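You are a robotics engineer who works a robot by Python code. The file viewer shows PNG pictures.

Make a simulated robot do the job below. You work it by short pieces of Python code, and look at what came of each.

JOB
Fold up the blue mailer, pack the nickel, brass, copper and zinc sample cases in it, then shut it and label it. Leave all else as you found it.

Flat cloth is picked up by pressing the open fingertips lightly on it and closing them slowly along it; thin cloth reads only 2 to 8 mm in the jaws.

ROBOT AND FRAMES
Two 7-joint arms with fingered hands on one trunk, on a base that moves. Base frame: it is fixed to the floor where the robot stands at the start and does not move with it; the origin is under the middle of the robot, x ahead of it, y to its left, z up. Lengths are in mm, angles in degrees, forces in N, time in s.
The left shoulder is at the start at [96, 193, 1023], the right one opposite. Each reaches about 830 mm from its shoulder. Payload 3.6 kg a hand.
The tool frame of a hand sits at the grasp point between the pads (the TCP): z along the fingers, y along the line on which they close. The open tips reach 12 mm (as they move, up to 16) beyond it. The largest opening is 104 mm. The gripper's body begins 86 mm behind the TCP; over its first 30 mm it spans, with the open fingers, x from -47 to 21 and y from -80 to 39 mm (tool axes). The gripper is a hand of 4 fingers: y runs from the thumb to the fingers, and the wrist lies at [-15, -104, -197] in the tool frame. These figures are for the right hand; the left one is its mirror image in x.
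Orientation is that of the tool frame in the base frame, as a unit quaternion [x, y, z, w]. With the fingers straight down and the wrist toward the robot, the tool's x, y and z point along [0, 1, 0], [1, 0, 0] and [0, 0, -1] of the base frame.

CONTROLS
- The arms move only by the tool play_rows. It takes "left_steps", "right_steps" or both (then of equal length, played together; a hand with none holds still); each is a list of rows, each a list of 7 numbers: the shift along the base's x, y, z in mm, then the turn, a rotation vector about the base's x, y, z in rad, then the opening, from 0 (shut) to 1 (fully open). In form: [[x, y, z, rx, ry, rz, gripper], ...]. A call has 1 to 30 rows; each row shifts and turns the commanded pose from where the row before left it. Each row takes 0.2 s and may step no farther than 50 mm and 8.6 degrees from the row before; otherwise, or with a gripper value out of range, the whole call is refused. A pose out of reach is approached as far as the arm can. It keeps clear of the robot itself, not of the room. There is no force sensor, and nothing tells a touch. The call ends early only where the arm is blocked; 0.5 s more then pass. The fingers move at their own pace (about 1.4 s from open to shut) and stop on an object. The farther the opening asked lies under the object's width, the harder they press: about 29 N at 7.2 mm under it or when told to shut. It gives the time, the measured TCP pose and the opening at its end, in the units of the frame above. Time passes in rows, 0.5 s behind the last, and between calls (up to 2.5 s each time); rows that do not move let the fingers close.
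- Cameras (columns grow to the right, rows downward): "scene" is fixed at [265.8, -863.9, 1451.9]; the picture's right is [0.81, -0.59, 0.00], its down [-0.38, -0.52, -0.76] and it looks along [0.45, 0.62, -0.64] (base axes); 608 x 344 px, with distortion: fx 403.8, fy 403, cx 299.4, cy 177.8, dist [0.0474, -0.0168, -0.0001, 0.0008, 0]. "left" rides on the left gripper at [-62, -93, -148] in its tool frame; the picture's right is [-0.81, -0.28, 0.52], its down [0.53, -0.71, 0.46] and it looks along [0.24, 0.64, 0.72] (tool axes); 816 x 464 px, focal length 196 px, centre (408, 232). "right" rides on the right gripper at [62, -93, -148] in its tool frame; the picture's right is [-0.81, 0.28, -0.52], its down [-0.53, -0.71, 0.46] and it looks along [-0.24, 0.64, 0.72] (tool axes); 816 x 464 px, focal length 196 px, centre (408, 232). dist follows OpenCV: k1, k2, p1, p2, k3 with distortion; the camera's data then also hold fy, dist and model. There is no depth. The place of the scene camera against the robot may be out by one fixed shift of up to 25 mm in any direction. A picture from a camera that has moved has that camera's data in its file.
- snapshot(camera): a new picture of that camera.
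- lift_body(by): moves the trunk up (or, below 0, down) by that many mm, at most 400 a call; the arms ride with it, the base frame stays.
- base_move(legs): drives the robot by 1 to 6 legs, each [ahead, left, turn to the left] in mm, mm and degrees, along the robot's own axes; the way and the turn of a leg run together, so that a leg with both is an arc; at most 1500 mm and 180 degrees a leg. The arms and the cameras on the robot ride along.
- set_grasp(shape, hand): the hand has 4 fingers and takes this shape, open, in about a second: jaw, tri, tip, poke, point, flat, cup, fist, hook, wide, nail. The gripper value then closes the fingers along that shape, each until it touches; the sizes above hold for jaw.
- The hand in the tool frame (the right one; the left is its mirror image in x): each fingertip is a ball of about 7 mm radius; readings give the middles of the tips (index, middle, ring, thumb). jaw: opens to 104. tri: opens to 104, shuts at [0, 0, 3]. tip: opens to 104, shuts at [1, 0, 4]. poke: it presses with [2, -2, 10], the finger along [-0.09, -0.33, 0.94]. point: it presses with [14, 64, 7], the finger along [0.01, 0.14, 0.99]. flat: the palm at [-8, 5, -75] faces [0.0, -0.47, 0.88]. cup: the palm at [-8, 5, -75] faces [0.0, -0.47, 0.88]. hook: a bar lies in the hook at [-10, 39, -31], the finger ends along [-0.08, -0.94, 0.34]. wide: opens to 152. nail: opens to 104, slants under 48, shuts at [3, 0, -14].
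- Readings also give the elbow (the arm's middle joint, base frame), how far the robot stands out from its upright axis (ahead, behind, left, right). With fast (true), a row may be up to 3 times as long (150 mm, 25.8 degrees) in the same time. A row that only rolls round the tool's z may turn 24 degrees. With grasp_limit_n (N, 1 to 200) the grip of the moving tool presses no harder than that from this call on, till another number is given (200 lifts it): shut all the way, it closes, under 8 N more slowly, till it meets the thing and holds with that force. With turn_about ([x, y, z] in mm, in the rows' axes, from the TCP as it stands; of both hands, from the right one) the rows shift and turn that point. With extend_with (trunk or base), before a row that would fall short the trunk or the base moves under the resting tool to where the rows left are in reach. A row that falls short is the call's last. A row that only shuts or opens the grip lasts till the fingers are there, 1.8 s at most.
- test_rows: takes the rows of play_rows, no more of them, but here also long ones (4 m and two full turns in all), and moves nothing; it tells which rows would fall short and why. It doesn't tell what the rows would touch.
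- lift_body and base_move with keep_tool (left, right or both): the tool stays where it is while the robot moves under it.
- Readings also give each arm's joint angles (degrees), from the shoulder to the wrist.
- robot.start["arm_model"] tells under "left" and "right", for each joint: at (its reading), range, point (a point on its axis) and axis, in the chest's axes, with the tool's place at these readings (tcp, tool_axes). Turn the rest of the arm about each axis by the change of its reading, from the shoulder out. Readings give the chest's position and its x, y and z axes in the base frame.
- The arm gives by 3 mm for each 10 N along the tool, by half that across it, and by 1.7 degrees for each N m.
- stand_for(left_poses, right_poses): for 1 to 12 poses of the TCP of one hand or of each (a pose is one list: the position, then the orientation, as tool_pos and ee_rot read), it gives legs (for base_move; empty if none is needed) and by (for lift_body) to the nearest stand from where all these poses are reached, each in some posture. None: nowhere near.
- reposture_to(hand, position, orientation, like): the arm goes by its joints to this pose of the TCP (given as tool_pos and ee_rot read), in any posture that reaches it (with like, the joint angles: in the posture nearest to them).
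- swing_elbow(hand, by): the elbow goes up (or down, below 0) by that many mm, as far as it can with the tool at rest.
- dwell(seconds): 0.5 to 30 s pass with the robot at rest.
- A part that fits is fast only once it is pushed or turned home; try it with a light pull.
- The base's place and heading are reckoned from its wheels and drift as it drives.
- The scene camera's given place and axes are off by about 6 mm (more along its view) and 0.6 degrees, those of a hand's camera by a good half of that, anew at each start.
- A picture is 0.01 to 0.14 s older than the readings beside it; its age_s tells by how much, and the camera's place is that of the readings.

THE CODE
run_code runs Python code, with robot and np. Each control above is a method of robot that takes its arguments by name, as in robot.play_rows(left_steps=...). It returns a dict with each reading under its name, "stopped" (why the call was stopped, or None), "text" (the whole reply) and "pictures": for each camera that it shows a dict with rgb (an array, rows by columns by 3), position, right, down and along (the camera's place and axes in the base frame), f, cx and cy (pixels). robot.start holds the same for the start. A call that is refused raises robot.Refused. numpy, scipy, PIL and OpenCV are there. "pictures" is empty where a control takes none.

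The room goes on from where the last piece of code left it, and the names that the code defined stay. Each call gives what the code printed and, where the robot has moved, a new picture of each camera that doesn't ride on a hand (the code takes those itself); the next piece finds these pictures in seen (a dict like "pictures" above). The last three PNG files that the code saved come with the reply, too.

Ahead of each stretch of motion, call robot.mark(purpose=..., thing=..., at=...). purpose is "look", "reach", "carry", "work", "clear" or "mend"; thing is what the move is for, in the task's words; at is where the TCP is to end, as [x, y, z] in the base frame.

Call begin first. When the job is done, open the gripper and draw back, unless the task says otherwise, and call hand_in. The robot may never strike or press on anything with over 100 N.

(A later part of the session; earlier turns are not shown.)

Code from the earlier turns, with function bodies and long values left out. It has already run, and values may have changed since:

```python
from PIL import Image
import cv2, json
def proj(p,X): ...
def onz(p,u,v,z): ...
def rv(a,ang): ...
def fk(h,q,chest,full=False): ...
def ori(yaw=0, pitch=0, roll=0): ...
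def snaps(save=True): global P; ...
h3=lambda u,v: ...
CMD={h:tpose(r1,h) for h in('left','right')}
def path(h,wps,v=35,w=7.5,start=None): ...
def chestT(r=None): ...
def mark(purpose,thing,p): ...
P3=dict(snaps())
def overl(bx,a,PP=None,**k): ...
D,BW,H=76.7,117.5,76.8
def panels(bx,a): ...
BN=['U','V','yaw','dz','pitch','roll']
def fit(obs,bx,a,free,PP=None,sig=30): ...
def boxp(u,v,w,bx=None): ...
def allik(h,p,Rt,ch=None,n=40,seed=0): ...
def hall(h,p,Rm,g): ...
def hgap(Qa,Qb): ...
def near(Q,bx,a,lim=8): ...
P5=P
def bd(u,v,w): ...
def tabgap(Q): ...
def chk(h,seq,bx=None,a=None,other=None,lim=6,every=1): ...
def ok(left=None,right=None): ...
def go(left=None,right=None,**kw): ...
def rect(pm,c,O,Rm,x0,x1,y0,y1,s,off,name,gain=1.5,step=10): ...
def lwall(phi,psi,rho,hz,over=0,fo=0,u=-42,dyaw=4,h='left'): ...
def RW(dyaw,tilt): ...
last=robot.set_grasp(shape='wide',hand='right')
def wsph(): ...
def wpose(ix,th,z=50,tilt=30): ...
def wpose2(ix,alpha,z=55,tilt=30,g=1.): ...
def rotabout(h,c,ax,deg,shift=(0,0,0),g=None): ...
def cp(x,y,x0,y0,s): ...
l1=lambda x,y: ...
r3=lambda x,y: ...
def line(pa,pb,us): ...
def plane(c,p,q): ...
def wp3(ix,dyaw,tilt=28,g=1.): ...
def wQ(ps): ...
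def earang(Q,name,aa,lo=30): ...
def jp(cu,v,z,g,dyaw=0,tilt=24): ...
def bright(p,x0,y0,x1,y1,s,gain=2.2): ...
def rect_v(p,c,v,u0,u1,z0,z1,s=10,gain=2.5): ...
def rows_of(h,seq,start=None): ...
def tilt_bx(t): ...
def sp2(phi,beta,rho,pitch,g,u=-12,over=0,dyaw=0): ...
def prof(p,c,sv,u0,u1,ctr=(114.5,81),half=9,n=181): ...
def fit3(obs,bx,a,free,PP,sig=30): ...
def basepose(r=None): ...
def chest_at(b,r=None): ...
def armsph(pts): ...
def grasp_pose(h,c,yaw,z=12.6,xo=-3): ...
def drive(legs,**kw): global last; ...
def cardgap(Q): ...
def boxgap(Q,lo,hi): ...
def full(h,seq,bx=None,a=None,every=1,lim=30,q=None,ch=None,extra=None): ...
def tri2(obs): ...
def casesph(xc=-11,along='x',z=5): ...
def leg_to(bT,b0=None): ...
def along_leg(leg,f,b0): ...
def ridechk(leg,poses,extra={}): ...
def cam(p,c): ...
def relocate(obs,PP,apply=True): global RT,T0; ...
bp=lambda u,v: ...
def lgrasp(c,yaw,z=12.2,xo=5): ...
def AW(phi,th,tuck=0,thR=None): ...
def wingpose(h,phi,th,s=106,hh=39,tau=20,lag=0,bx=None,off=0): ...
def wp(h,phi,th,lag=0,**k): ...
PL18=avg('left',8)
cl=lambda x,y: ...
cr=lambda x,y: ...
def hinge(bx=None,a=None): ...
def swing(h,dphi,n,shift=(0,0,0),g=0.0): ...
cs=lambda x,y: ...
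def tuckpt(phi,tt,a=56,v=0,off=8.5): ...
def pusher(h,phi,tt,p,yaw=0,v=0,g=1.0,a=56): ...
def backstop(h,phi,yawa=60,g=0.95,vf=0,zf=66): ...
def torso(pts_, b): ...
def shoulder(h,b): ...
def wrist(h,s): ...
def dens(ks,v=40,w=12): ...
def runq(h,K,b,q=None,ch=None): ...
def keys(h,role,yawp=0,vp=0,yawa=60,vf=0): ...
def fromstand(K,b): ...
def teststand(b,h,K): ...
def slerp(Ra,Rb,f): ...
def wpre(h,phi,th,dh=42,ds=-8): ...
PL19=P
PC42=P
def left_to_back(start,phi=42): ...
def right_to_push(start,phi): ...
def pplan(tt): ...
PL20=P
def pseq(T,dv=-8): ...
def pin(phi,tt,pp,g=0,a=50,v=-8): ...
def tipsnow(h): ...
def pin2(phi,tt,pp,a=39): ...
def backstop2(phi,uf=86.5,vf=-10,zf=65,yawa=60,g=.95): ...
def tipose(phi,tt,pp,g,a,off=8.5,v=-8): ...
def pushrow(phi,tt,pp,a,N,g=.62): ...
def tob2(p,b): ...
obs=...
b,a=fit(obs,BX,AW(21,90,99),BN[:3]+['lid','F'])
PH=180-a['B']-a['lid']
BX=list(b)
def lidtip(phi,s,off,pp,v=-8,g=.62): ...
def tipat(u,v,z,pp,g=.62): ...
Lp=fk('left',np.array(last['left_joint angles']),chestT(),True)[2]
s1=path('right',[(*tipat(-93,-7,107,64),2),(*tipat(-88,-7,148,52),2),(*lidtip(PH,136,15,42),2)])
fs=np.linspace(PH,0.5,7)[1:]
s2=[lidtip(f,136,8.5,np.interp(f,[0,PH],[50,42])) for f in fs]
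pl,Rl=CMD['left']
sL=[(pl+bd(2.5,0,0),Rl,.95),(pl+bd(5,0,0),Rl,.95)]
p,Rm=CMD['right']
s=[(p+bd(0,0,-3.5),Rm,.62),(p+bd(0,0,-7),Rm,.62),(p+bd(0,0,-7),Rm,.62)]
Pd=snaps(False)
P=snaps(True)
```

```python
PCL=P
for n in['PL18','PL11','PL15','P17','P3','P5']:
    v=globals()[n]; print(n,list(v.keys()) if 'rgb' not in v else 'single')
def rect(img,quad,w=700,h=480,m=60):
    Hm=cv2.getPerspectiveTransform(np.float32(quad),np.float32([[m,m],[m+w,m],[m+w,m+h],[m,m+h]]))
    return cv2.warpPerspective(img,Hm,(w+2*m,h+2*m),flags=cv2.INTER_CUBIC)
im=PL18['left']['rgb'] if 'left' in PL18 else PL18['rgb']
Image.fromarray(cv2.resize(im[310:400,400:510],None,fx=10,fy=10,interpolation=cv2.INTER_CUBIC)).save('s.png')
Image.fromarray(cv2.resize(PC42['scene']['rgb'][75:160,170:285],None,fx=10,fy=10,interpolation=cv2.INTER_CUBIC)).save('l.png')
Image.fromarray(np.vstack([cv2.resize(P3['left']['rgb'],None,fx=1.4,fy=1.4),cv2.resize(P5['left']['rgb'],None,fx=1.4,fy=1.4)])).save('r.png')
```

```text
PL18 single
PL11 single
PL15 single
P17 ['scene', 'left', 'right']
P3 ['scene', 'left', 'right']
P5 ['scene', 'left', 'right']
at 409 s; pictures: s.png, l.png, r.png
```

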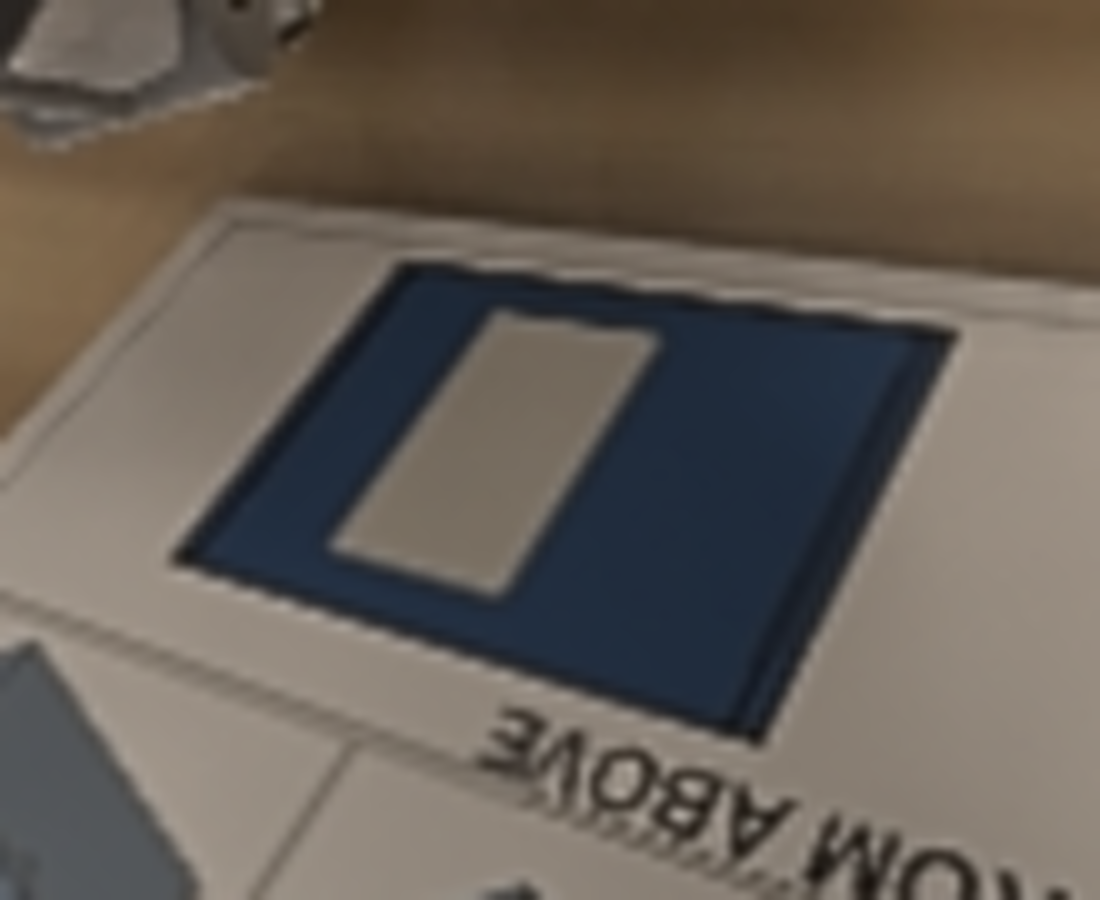

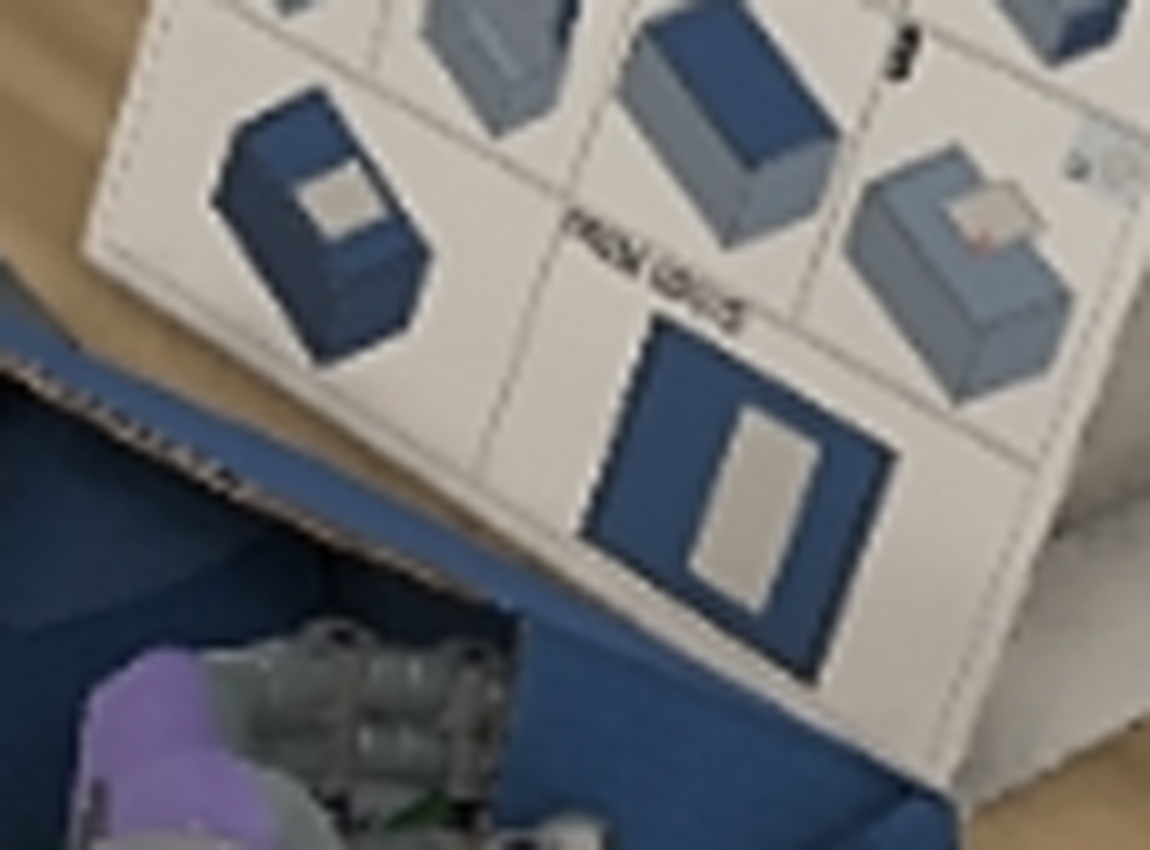

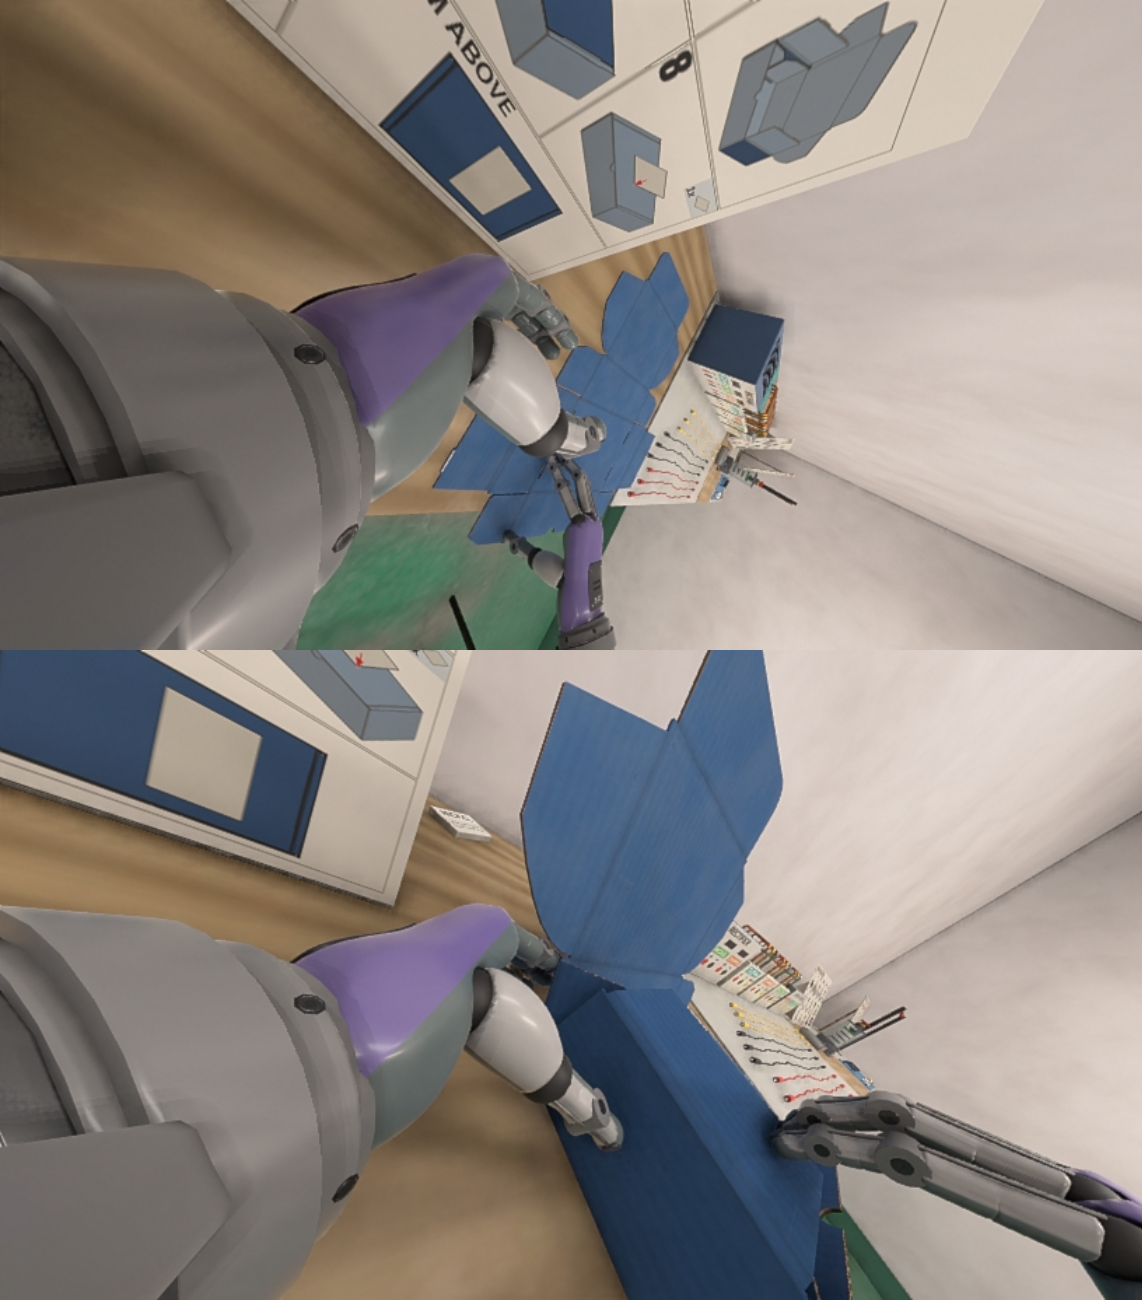

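```python
def lab_on(boxq,labq):
    # boxq: back-left, back-right, front-right, front-left (as drawn: top-left, top-right, bottom-right, bottom-left)
    Hm=cv2.getPerspectiveTransform(np.float32(boxq),np.float32([[78.5,119],[78.5,-119],[-78.5,-119],[-78.5,119]]))
    q=cv2.perspectiveTransform(np.float32([labq]),Hm)[0]; print(q.round(1).tolist(),'centre',q.mean(0).round(1))
lab_on([(766,748),(168,561),(399,259),(961,329)],[(503,604),(325,547),(496,305),(668,332)])
lab_on([(658,312),(899,456),(815,688),(579,535)],[(744,403),(823,449),(764,615),(687,565)])
Image.fromarray(cv2.resize(P3['left']['rgb'][25:185,260:490],None,fx=7,fy=7,interpolation=cv2.INTER_CUBIC)).save('s.png')
Image.fromarray(cv2.resize(P5['left']['rgb'][0:170,0:310],None,fx=5,fy=5,interpolation=cv2.INTER_CUBIC)).save('l.png')
```

```text
[[58.900001525878906, 19.0], [56.5, -58.70000076293945], [-61.29999923706055, -58.099998474121094], [-60.0, 19.0]] centre [ -1.5 -19.7]
[[56.0, 20.0], [57.0, -57.20000076293945], [-56.20000076293945, -57.79999923706055], [-55.900001525878906, 19.299999237060547]] centre [  0.2 -18.9]
at 409 s; pictures: s.png, l.png
```

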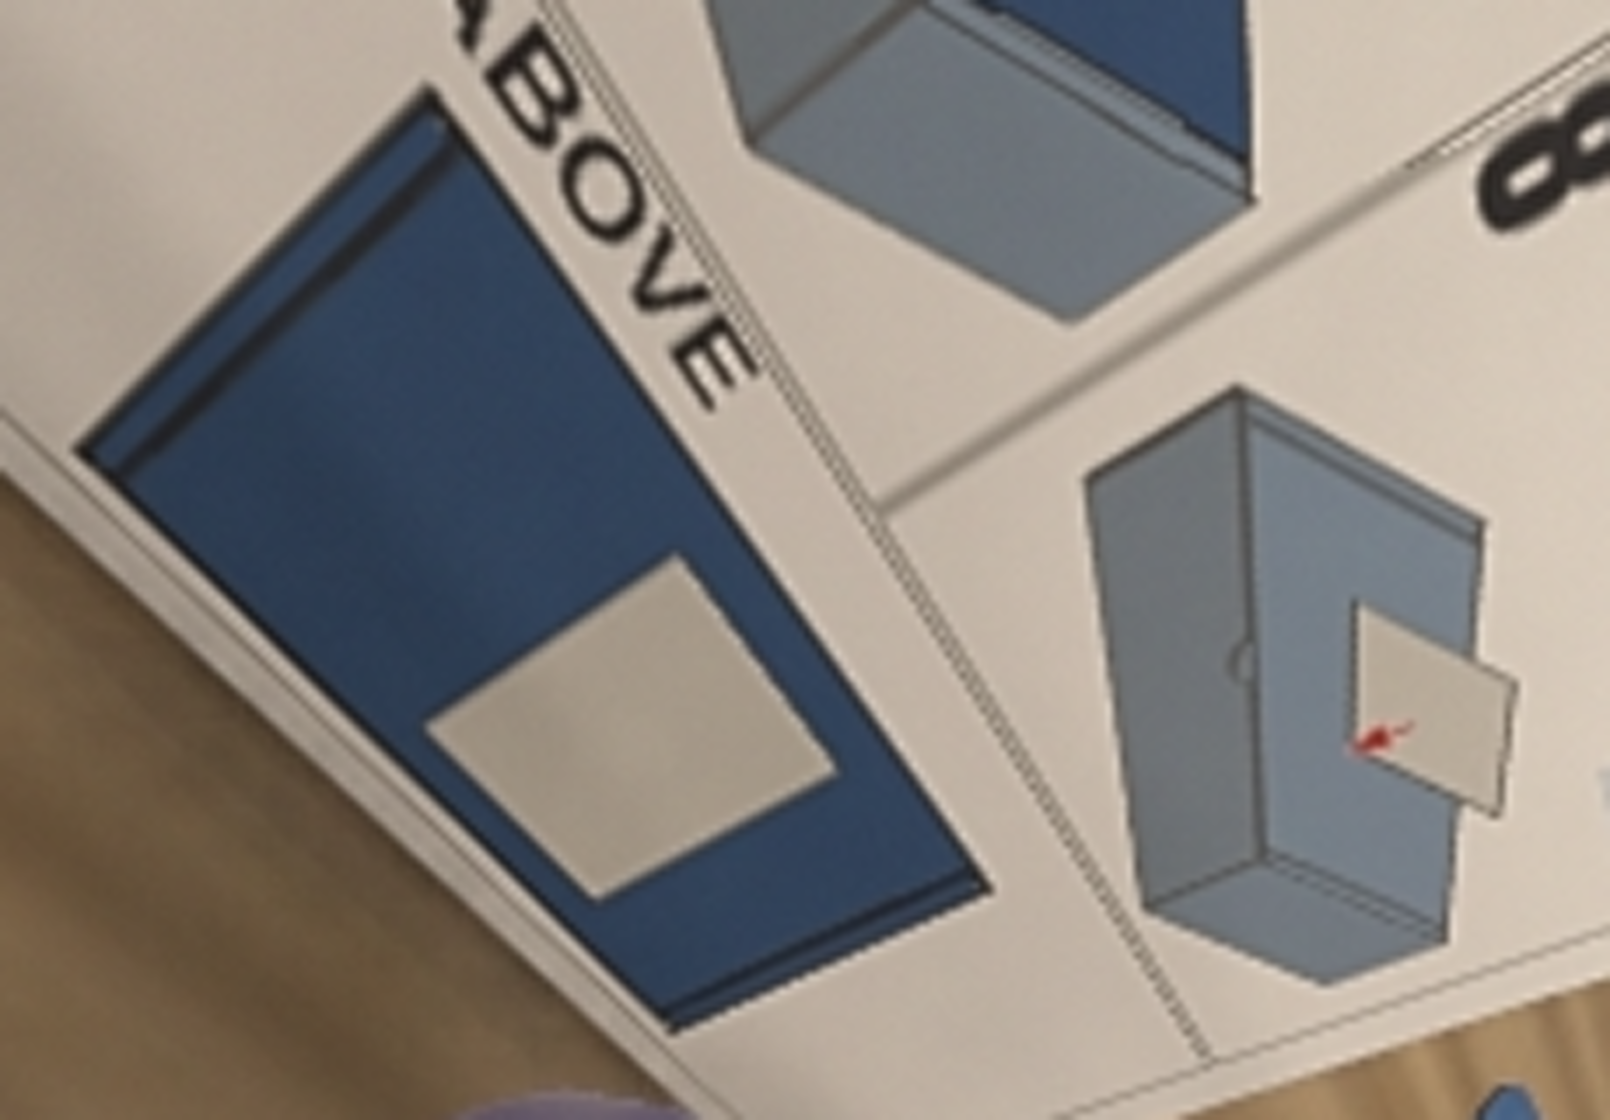

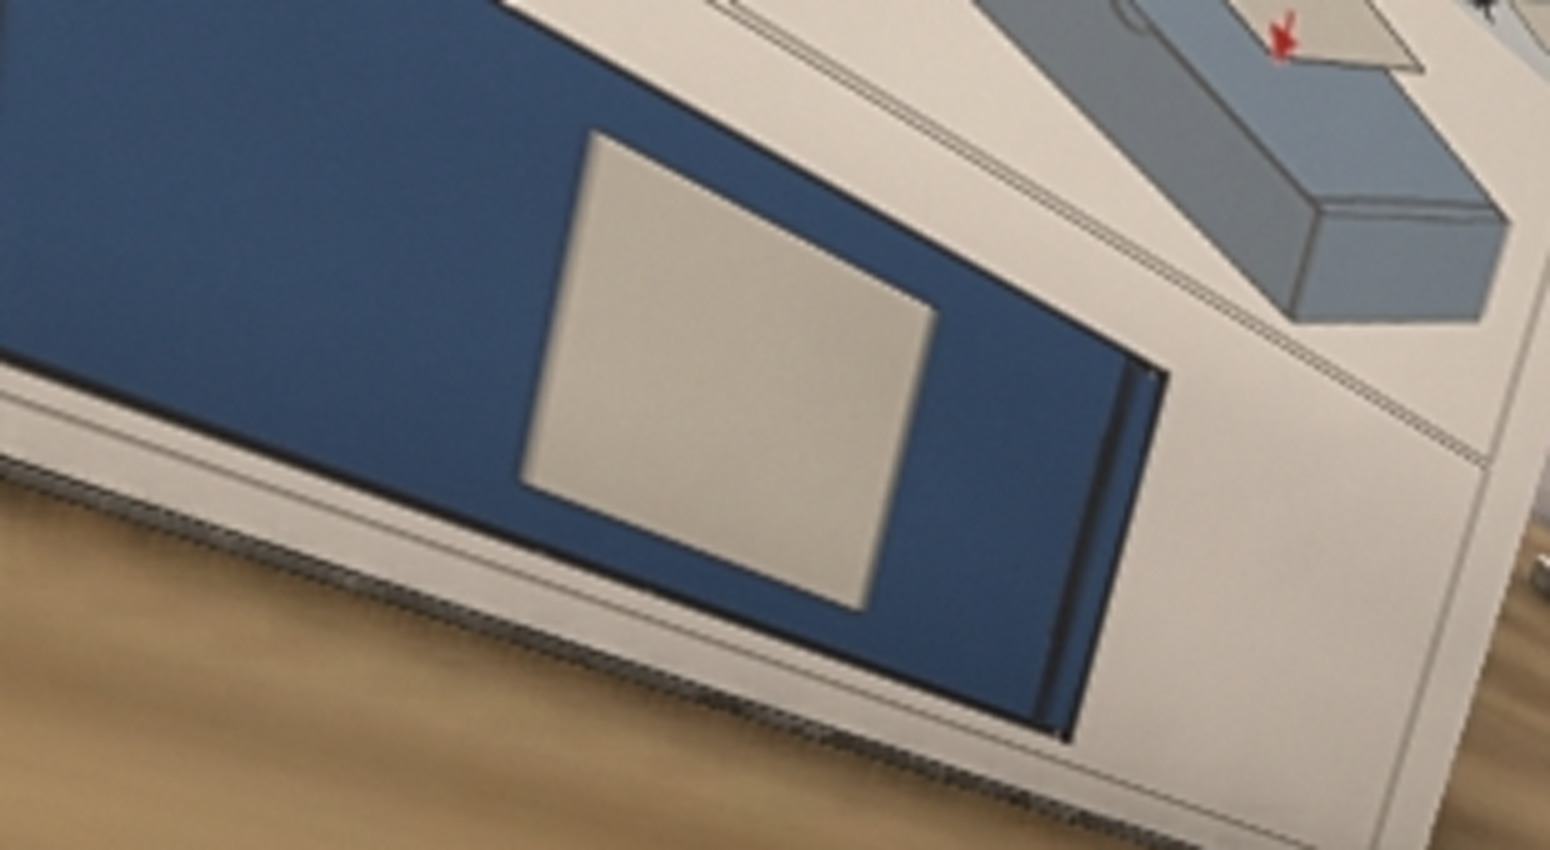

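```python
lab_on([(430,82),(995,888),(671,1036),(72,452)],[(678,549),(841,771),(595,904),(423,724)])
Image.fromarray(bright(PL20['right'],0,130,250,280,6,1.15)).save('s.png')
Image.fromarray(np.vstack([bright(PCL['right'],55,40,285,150,6,1.2),bright(Pd['right'],70,25,300,135,6,1.2)])).save('l.png')
Image.fromarray(np.vstack([bright(PL19['left'],510,300,816,464,5,1.1),bright(PL18,510,80,816,260,5,1.1)])).save('r.png')
```

```text
[[57.900001525878906, 17.899999618530273], [57.20000076293945, -58.5], [-58.0, -58.599998474121094], [-56.400001525878906, 18.0]] centre [  0.2 -20.3]
at 409 s; pictures: s.png, l.png, r.png
```

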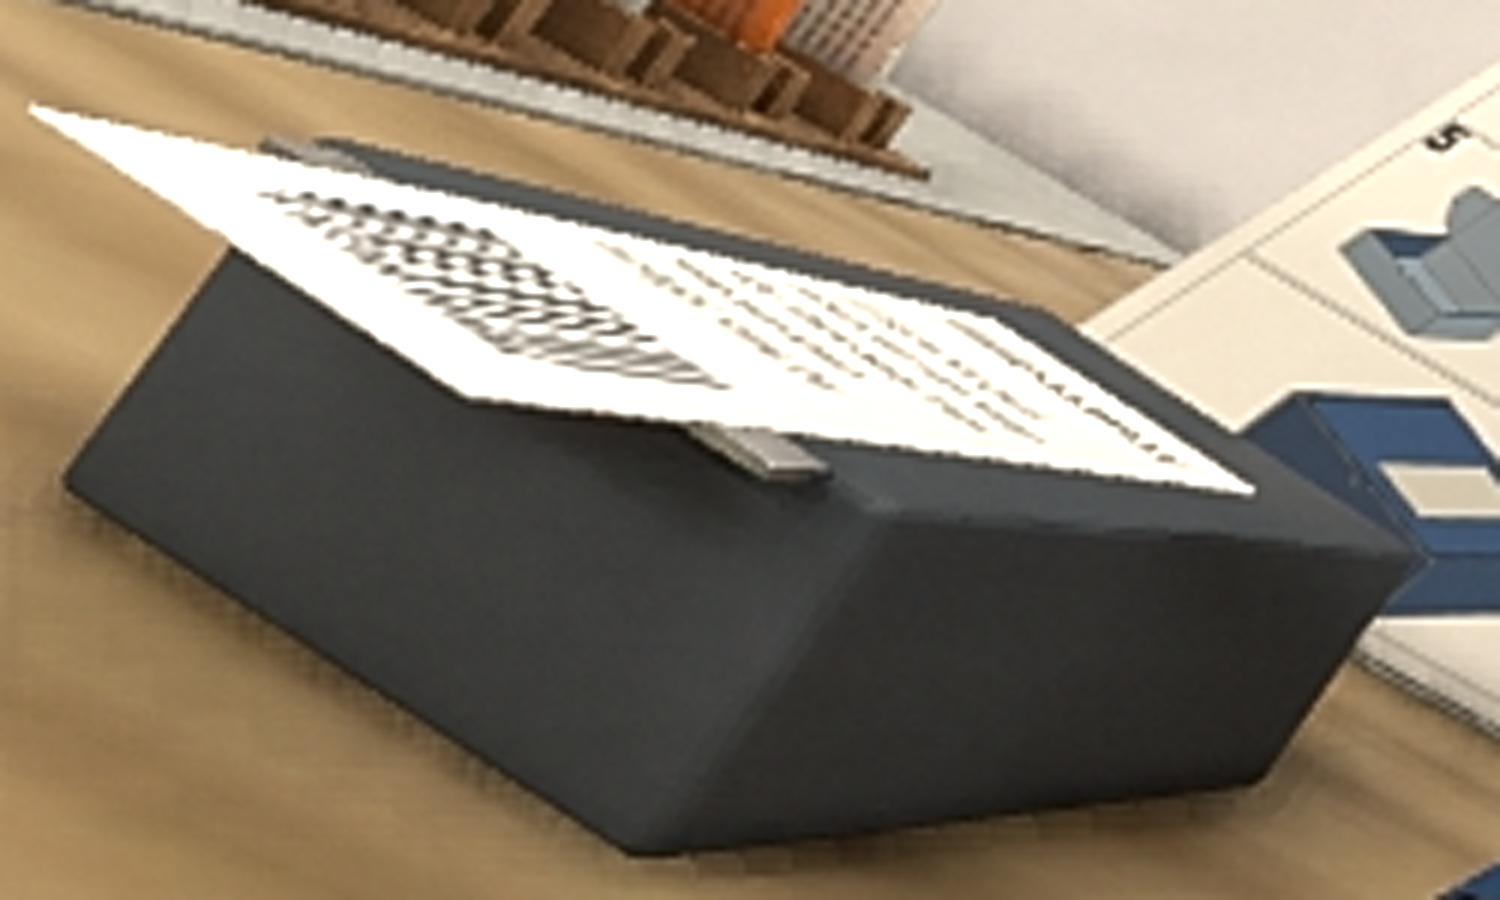

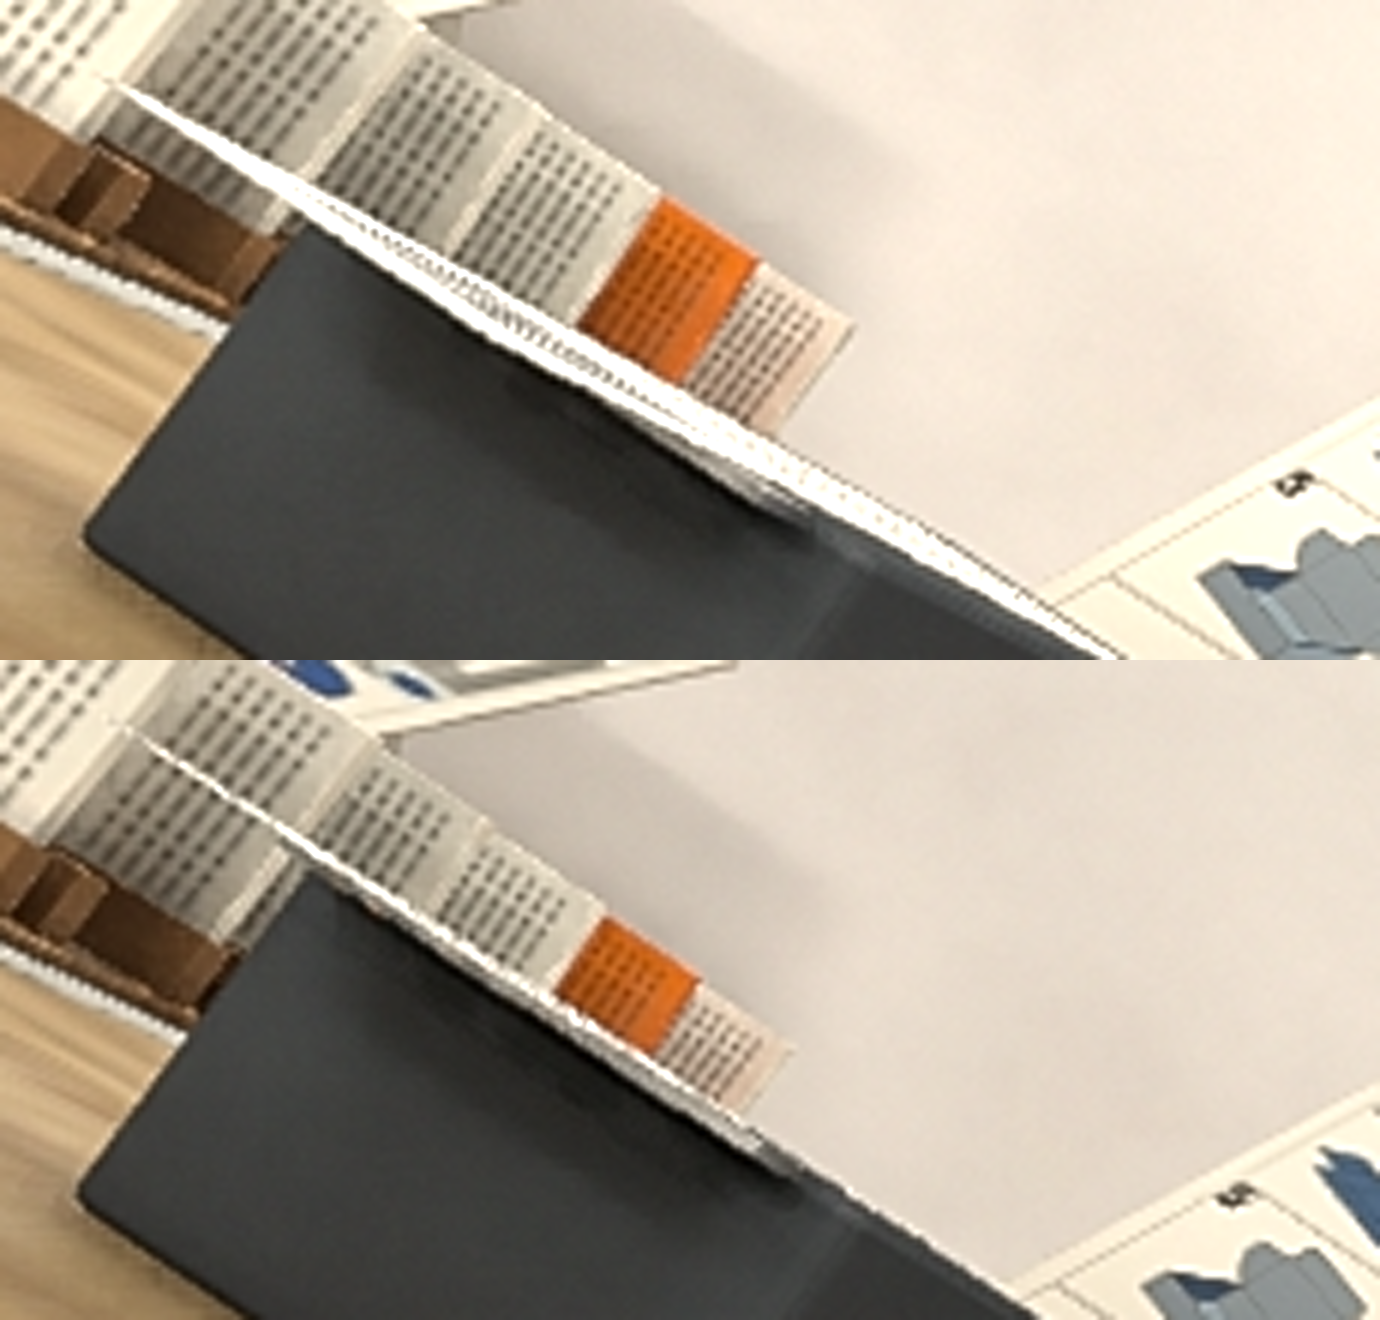

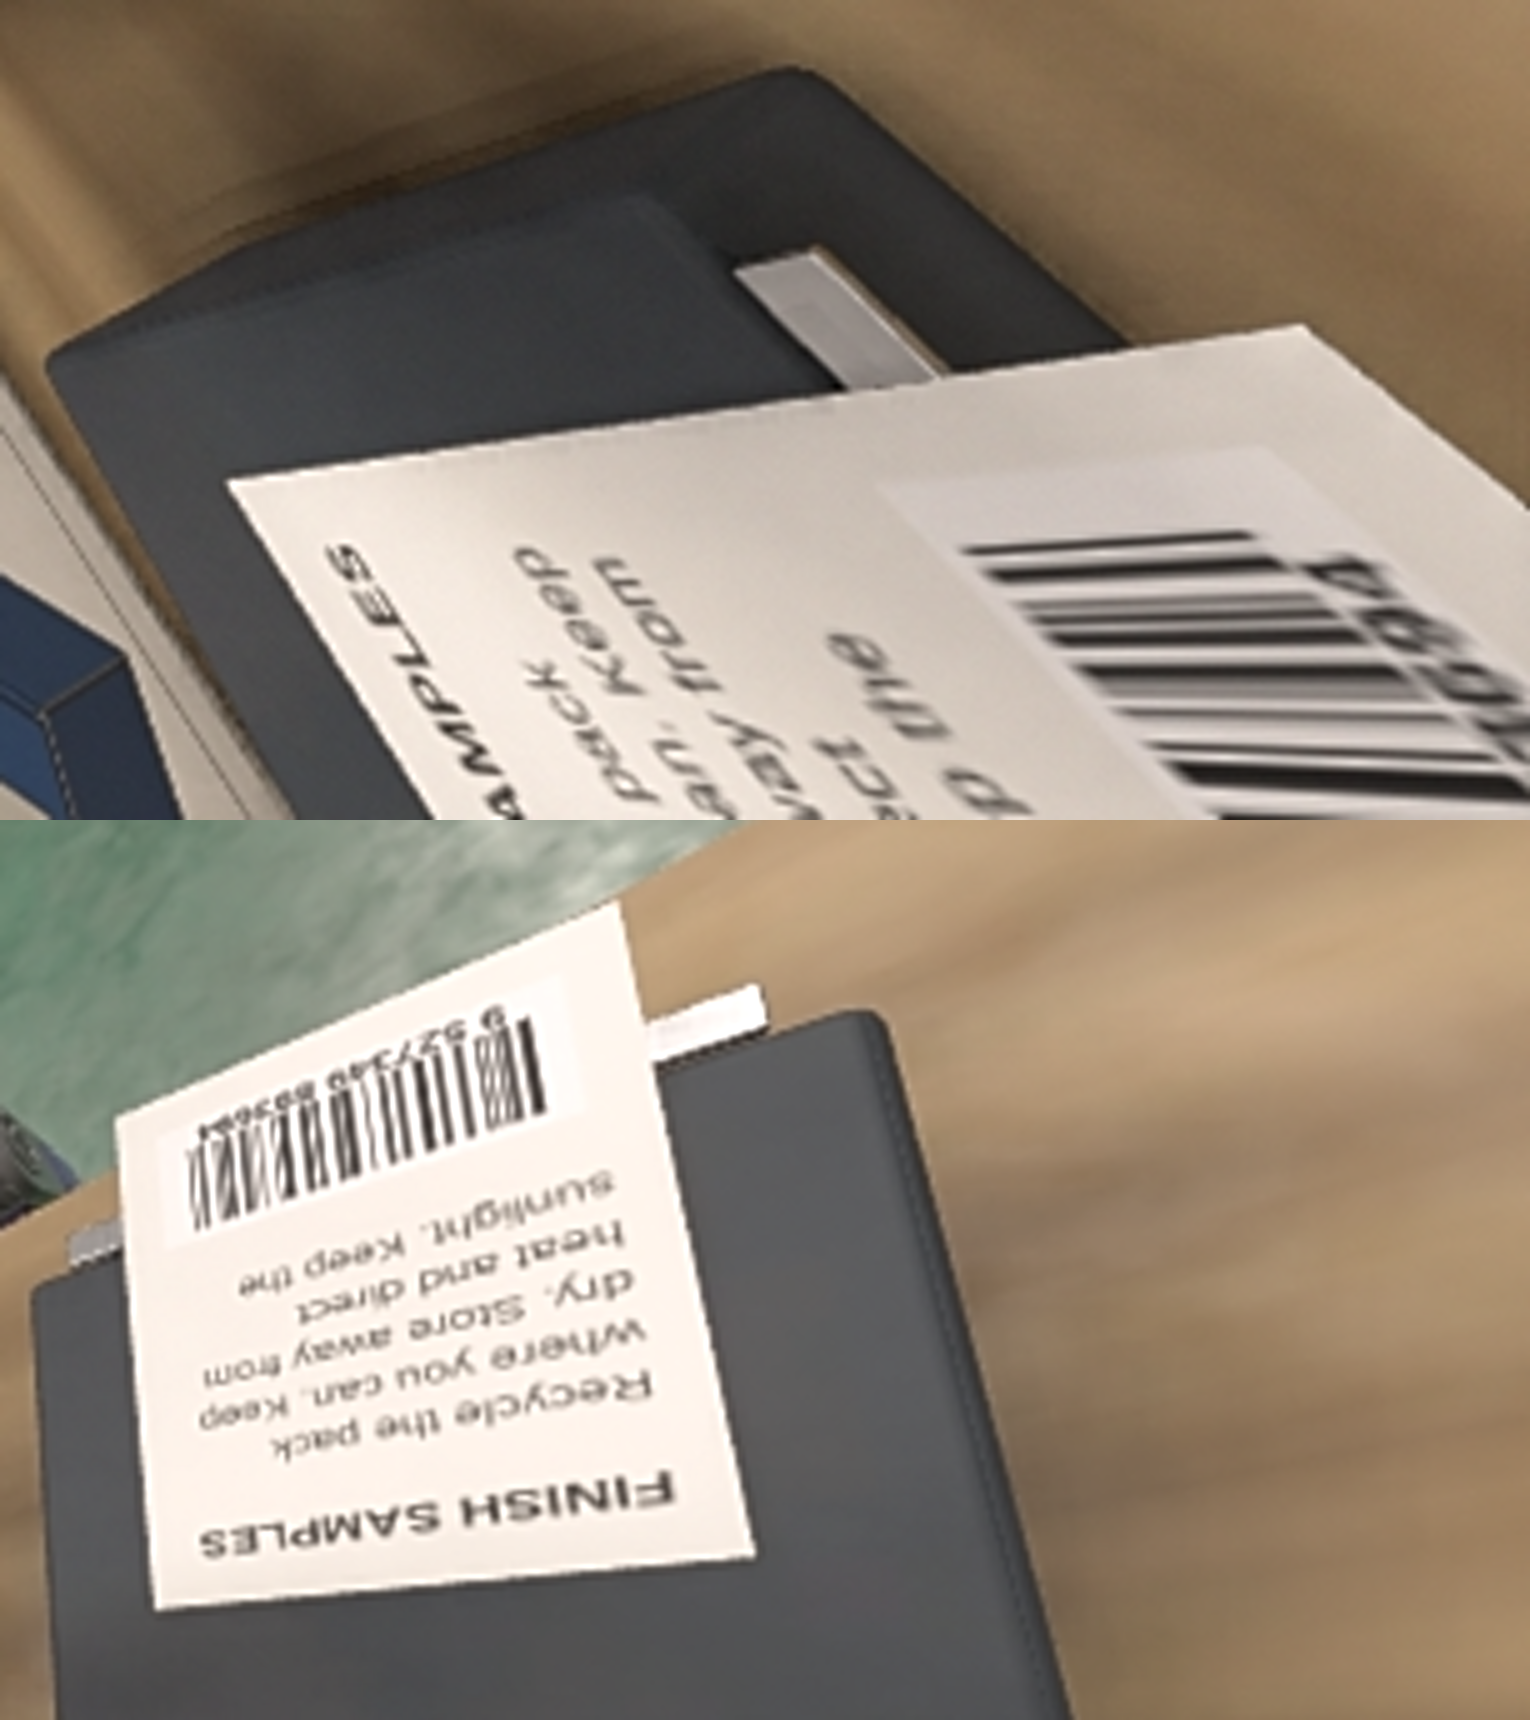

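```python
def cr(x,y,x0,y0,s): return np.array([x0+(x+.5)/s-.5,y0+(y+.5)/s-.5])
C20=cam(PL20['right'],'right'); C19=cam(PL19['left'],'left'); C18=cam(PL18,'left'); CS=cam(PCL['scene'],'scene'); CC=cam(PCL['right'],'right')
o={'NL':[(C20,cr(27,104,0,130,6)),(C18,cr(619,80,510,80,5)),(CS,h3(347,329))],
   'NR':[(C20,cr(470,402,0,130,6)),(C18,cr(115,298,510,80,5)),(CS,h3(371,368)),(C19,cr(1302,324,510,300,5))],
   'FR':[(C20,cr(1258,494,0,130,6)),(C18,cr(155,790,510,80,5)),(CS,h3(502,331)),(C19,cr(227,481,510,300,5))],
   'FL':[(C20,cr(990,318,0,130,6)),(C18,cr(756,736,510,80,5)),(CS,h3(472,296))]}
for k,v in o.items():
    X,e=tri2(v); print(k,X.round(1),e,' on z70:',[onz(C,*uv,70.5).round(1)[:2].tolist() for C,uv in v])
    if len(v)==4: print('     recent only',tri2([v[0],v[3]]))
print(Pd['right']['position'], cam(Pd['right'],'right')['position'],CC['position'])
# lip and dispenser
for n,a_,b_ in(('lip tip right',(760,470),(817,250)),('top front right',(885,505),(650,195)),('bottom front right',(640,855),(795,66)),('top back right',(1432,558),(45,362))):
    print(n,tri2([(C20,cr(*a_,0,130,6)),(C19,cr(*b_,510,300,5))]))
```

```text
NL [ 60.8 496.5  76.1] [1.7, 0.7, 0.4]  on z70: [[73.7, 513.3], [57.8, 497.2], [62.9, 504.4]]
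NR [ 47.  421.4  75.5] [1.5, 0.6, 0.8, 8.7]  on z70: [[57.4, 432.5], [43.4, 421.0], [47.5, 427.5], [50.2, 421.4]]
     recent only (array([ 47.52846124, 420.96179603,  76.80572847]), [2.5, 5.6])
FR [158.8 400.9  75.8] [1.3, 0.6, 0.6, 1.9]  on z70: [[175.9, 412.5], [157.7, 400.0], [161.3, 406.4], [164.6, 400.5]]
     recent only (array([156.75853245, 400.31371372,  78.26271761]), [0.7, 1.1])
FL [172.  476.1  76. ] [1.2, 0.8, 0.5]  on z70: [[190.7, 492.0], [171.6, 476.2], [175.0, 483.3]]
[ 268.4 -117.2  878.7] [-153.20422052  197.43718957   81.03418415] [-152.63209305  197.14935652  103.34381878]
lip tip right (array([ 68.06213974, 405.5236004 ,  76.69739628]), [2.7, 4.8])
top front right (array([ 75.53831342, 395.46828719,  76.95817726]), [1.6, 2.5])
bottom front right (array([ 75.97217405, 394.8057162 ,   6.38643027]), [3.2, 3.9])
top back right (array([179.80907488, 374.94294397,  75.73444482]), [0.9, 1.3])
at 409 s; pictures: none, as the robot has not moved
```

```python
obs=[('left','oR',(77,-79),(839,258)),('left','oL',(77,79),(756,726)),('left','oR',(-77,-79),(1221,208)),('left','oL',(-77,79),(1181,912)),('left','F',(-H,-116),(1243,217)),('left','F',(-H,116),(1219,918)),
('right','base',(-78,-119),(901,745)),('right','base',(-78,119),(470,537)),('right','F',(-H,-116),(979,636)),('right','F',(-H,116),(576,378)),('scene','base',(-78,-119),(650,651)),('scene','base',(78,-119),(794,546))]
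b,a=fit(obs,BX,AW(-1,90,92),BN[:3]+['F'],PP=PCL); BX=list(b); A=AW(-1,90,92); A['F']=a['F']
LC=np.array([[60.8,496.5,76],[47,421.4,76],[158.8,400.9,76],[172,476.1,76]]); LY=-10.4; LL,LW=114,76.3
LO=LC.mean(0); le=rv([0,0,1],LY)
def lpick(psi,d=11,dv=0,back=0,dz=0):
    c=LO+le@[-LL/2+d,dv,dz]; Rt=ori(LY+psi,90); return c-Rt@[0,0,3]-Rt[:,2]*back,Rt
def lplace(psi,dl=15,dz=0,d=11):
    # label pivots on its far edge, which lies at its place on the lid
    Rb=rv([0,0,1],BX[2]); Rl=Rb@rv([0,1,0],dl); far=boxp(LL/2,-19.5,81+dz)
    c=far+Rl@[-LL+d,0,0]; Rt=Rl@ori(psi,90); return c-Rt@[0,0,3],Rt
q0=np.array(last['left_joint angles']); bp=basepose()
for psi in(0,-10,-20,-30):
    print('psi',psi)
    for nm,(p,Rt) in(('pick',lpick(psi)),('place',lplace(psi))):
        sol=allik('left',p,Rt,n=14); o=[(s[0].round().astype(int).tolist(),round(s[1]),round(torso(fk('left',s[0],chestT(),True)[2],bp))) for s in sol]
        print('  ',nm,p.round(),o[:4],'tab',round(tabgap(hall('left',p,Rt,0))),near(hall('left',p,Rt,0),BX,A,10))
```

```text
fit [116.7, 164.9, 5.3, 1.0, 0.0, 0.0] {'F': 83.9, 'B': 89.3, 'lid': 91.7, 'oL': 90, 'wL': 90, 'eBL': 90, 'eFL': 90, 'sL': 90, 'iL': 90, 'eFR': 90, 'eBR': 90, 'oR': 90, 'sR': 90, 'iR': 90, 'wR': 90, 'tuck': 92} res [2.4, 5.0, 1.4, 7.4, 2.1, 5.6, 1.8, 0.4, 0.8, 5.7, 0.3, 1.2]
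psi 0
   pick [ 61. 458.  76.] [([10, 38, -14, 67, 39, 77, 3], 38, 192), ([13, 12, 27, 67, -11, 70, 31], 35, 91), ([26, 53, -58, 67, 71, 94, -9], 21, 258), ([35, -6, 74, 67, 118, -88, -124], 17, 80)] tab 43 {}
   place [ 73. 141. 108.] [([30, 18, -55, 93, -100, -74, 105], 41, 104), ([17, 5, -34, 93, 61, 56, -68], 28, 44)] tab 81 {'F': 6.5, 'lid': 3.2, 'tuck': 3.3}
psi -10
   pick [ 62. 458.  76.] [([16, 17, 26, 60, -14, 77, 40], 38, 123), ([14, 41, -18, 60, 35, 82, 14], 33, 209), ([34, 1, 69, 60, 119, -93, -119], 22, 105), ([28, 54, -59, 60, 64, 95, 3], 20, 261)] tab 43 {}
   place [ 73. 142. 108.] [([31, 25, -57, 96, -98, -69, 114], 46, 125), ([18, 13, -37, 96, 64, 52, -60], 36, 79)] tab 81 {'F': 6.6, 'lid': 3.1, 'tuck': 3.3}
psi -20
   pick [ 62. 459.  76.] [([20, 24, 21, 49, -14, 86, 46], 29, 161), ([20, 42, -21, 49, 28, 89, 26], 26, 221), ([32, 52, -58, 49, 56, 97, 16], 18, 258), ([34, 9, 65, 49, 120, -99, -117], 16, 139)] tab 31 {}
   place [ 73. 142. 108.] [([34, 32, -62, 97, -98, -66, 125], 47, 150), ([18, 19, -37, 97, 61, 47, -48], 42, 100)] tab 80 {'F': 6.9, 'lid': 2.8, 'tuck': 3.2}
psi -30
   pick [ 62. 459.  76.] [([29, 31, 12, 34, -13, 98, 50], 17, 203), ([30, 41, -26, 34, 22, 99, 38], 16, 231), ([37, 46, -55, 34, 45, 103, 32], 12, 249), ([39, 47, -64, 34, -129, -105, -150], 10, 254)] tab 13 {}
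   place [ 74. 143. 108.] [([16, 18, -28, 96, 42, 38, -24], 41, 104), ([40, 38, -69, 96, -99, -66, 137], 35, 179), ([10, 2, -10, 96, 1, 31, 7], 25, 20), ([10, -20, 12, 96, 130, -41, -136], 3, -66)] tab 73 {'F': 7.0, 'lid': 2.4, 'tuck': 3.3}
at 409 s; pictures: none, as the robot has not moved
```

```python
PSI=-8
p,Rm=CMD['left']; pp,Rp=lpick(PSI,back=42)
def lway(w1,w2,f1=.3,f2=.72):
    return path('left',[(p+bd(3,6,36),Rm,.9,2),(np.array(w1,float),slerp(Rm,Rp,f1),.65),(np.array(w2,float),slerp(Rm,Rp,f2),.4),(pp,Rp,.3)],v=40,w=8)
for w1,w2 in(([140,330,165],[45,470,160]),([120,340,170],[20,500,150]),([130,300,170],[20,420,150])):
    s=lway(w1,w2); print(len(s),w1,w2)
    t=robot.test_rows(left_steps=rows_of('left',s+[(*lpick(PSI),.3)]))['text']; print('  ',t[:260].split('\n')[0])
s=lway([140,330,165],[45,470,160]); q=full('left',s,every=2,lim=30)
```

```text
17 [140, 330, 165] [45, 470, 160]
   every row is in reach
17 [120, 340, 170] [20, 500, 150]
   every row is in reach
17 [130, 300, 170] [20, 420, 150]
   every row is in reach
   l 0 [173, 206, 107] [75, 23, -36, 72, -133, 90, 170] e 0 0 mg 2 el [-82, 384, 262] {'hand-B': 3.0}
   l 2 [171, 222, 135] [71, 27, -30, 83, -134, 90, 171] e 0 0 mg 1 el [-96, 410, 252] {}
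   l 4 [158, 273, 156] [55, 28, -8, 100, -138, 89, 165] e 0 0 mg 7 el [-149, 435, 204] {}
   l 6 [140, 330, 165] [40, 25, 13, 111, -135, 84, 154] e 0 0 mg 18 el [-210, 439, 164] {}
   l 8 [111, 387, 164] [25, 20, 31, 116, -121, 72, 139] e 0 0 mg 28 el [-285, 438, 137] {}
   l 10 [73, 444, 163] [11, 18, 43, 113, -95, 58, 120] e 0 0 mg 31 el [-361, 449, 136] {}
   l 12 [45, 470, 160] [4, 14, 47, 107, -67, 53, 95] e 0 0 mg 37 el [-400, 435, 136] {}
   l 14 [30, 471, 132] [6, 8, 46, 93, -45, 60, 70] e 0 0 mg 31 el [-400, 402, 125] {'disp': 26.6}
   l 16 [22, 471, 76] [13, 9, 40, 65, -26, 80, 47] e 0 0 mg 32 el [-360, 400, 120] {'disp': -1.4}
at 409 s; pictures: scene
```

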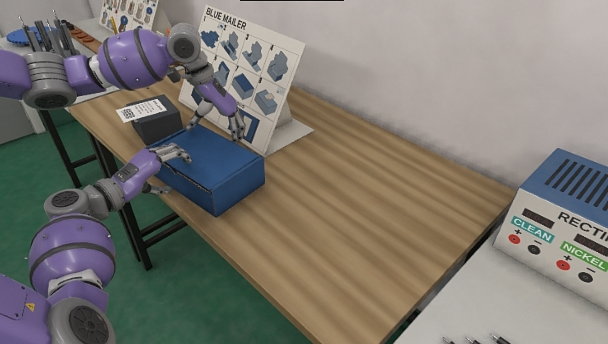

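```python
pp,Rp=lpick(PSI,back=36)
s=path('left',[(p+bd(6,6,36),Rm,.9,2),(np.array([135,330,160.]),slerp(Rm,Rp,.3),.65),(np.array([28,470,150.]),slerp(Rm,Rp,.75),.36),(pp,Rp,.24)],v=40,w=8)
def labgap(Q):
    x=(Q[:,:3]-LO)@le; d=np.linalg.norm(np.maximum(np.abs(x)-[LL/2,LW/2,0],0),axis=1)-Q[:,3]; return round(float(d.min()),1)
print([labgap(hall('left',*k)) for k in s])
assert min(labgap(hall('left',*k)) for k in s)>12
mark('reach','label',lpick(PSI)[0])
r=go(left=s)
print(np.round(last['left_joint angles']))
P=snaps(True)
def drawlab(pic,name,pts,sc,extra=None):
    im=cv2.resize(pic['rgb'],None,fx=sc,fy=sc,interpolation=cv2.INTER_CUBIC); C=cam(pic,name)
    for Q,col in([(pts,(255,0,0))]+(extra or [])):
        L=np.vstack([np.linspace(Q[i],Q[(i+1)%len(Q)],8) for i in range(len(Q))]); uv=(proj(C,L)+.5)*sc-.5
        cv2.polylines(im,[np.int32(uv*16)],True,col,1,cv2.LINE_AA,4)
    return im
Image.fromarray(drawlab(P['left'],'left',LC,2)).save('l.png'); Image.fromarray(drawlab(P['right'],'right',LC,2)).save('r.png'); Image.fromarray(drawlab(P['scene'],'scene',LC,3)).save('s.png')
```

```text
[158.0, 159.3, 151.8, 136.2, 117.1, 98.4, 82.9, 69.3, 58.4, 53.0, 50.1, 51.8, 54.6, 53.8, 45.5, 31.6, 20.5, 22.7]
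  left err [-2.4  1.5 -0.1] w 23.2 [[-63.4, 306.0, 92.1], [-55.7, 321.2, 94.2], [-53.3, 338.0, 96.2], [-62.5, 311.3, 64.4]]
  right err [ 1.   0.6 -0.1] w 64.0 [[-61.6, 0.3, 104.1], [-62.3, -15.7, 104.6], [-64.6, -32.5, 106.6], [-114.9, -6.2, 43.9]]
  t 413.0 None []
[ 19.   4.  51.  65. -38.  84.  53.]
at 413 s; pictures: scene, l.png, r.png, s.png
```

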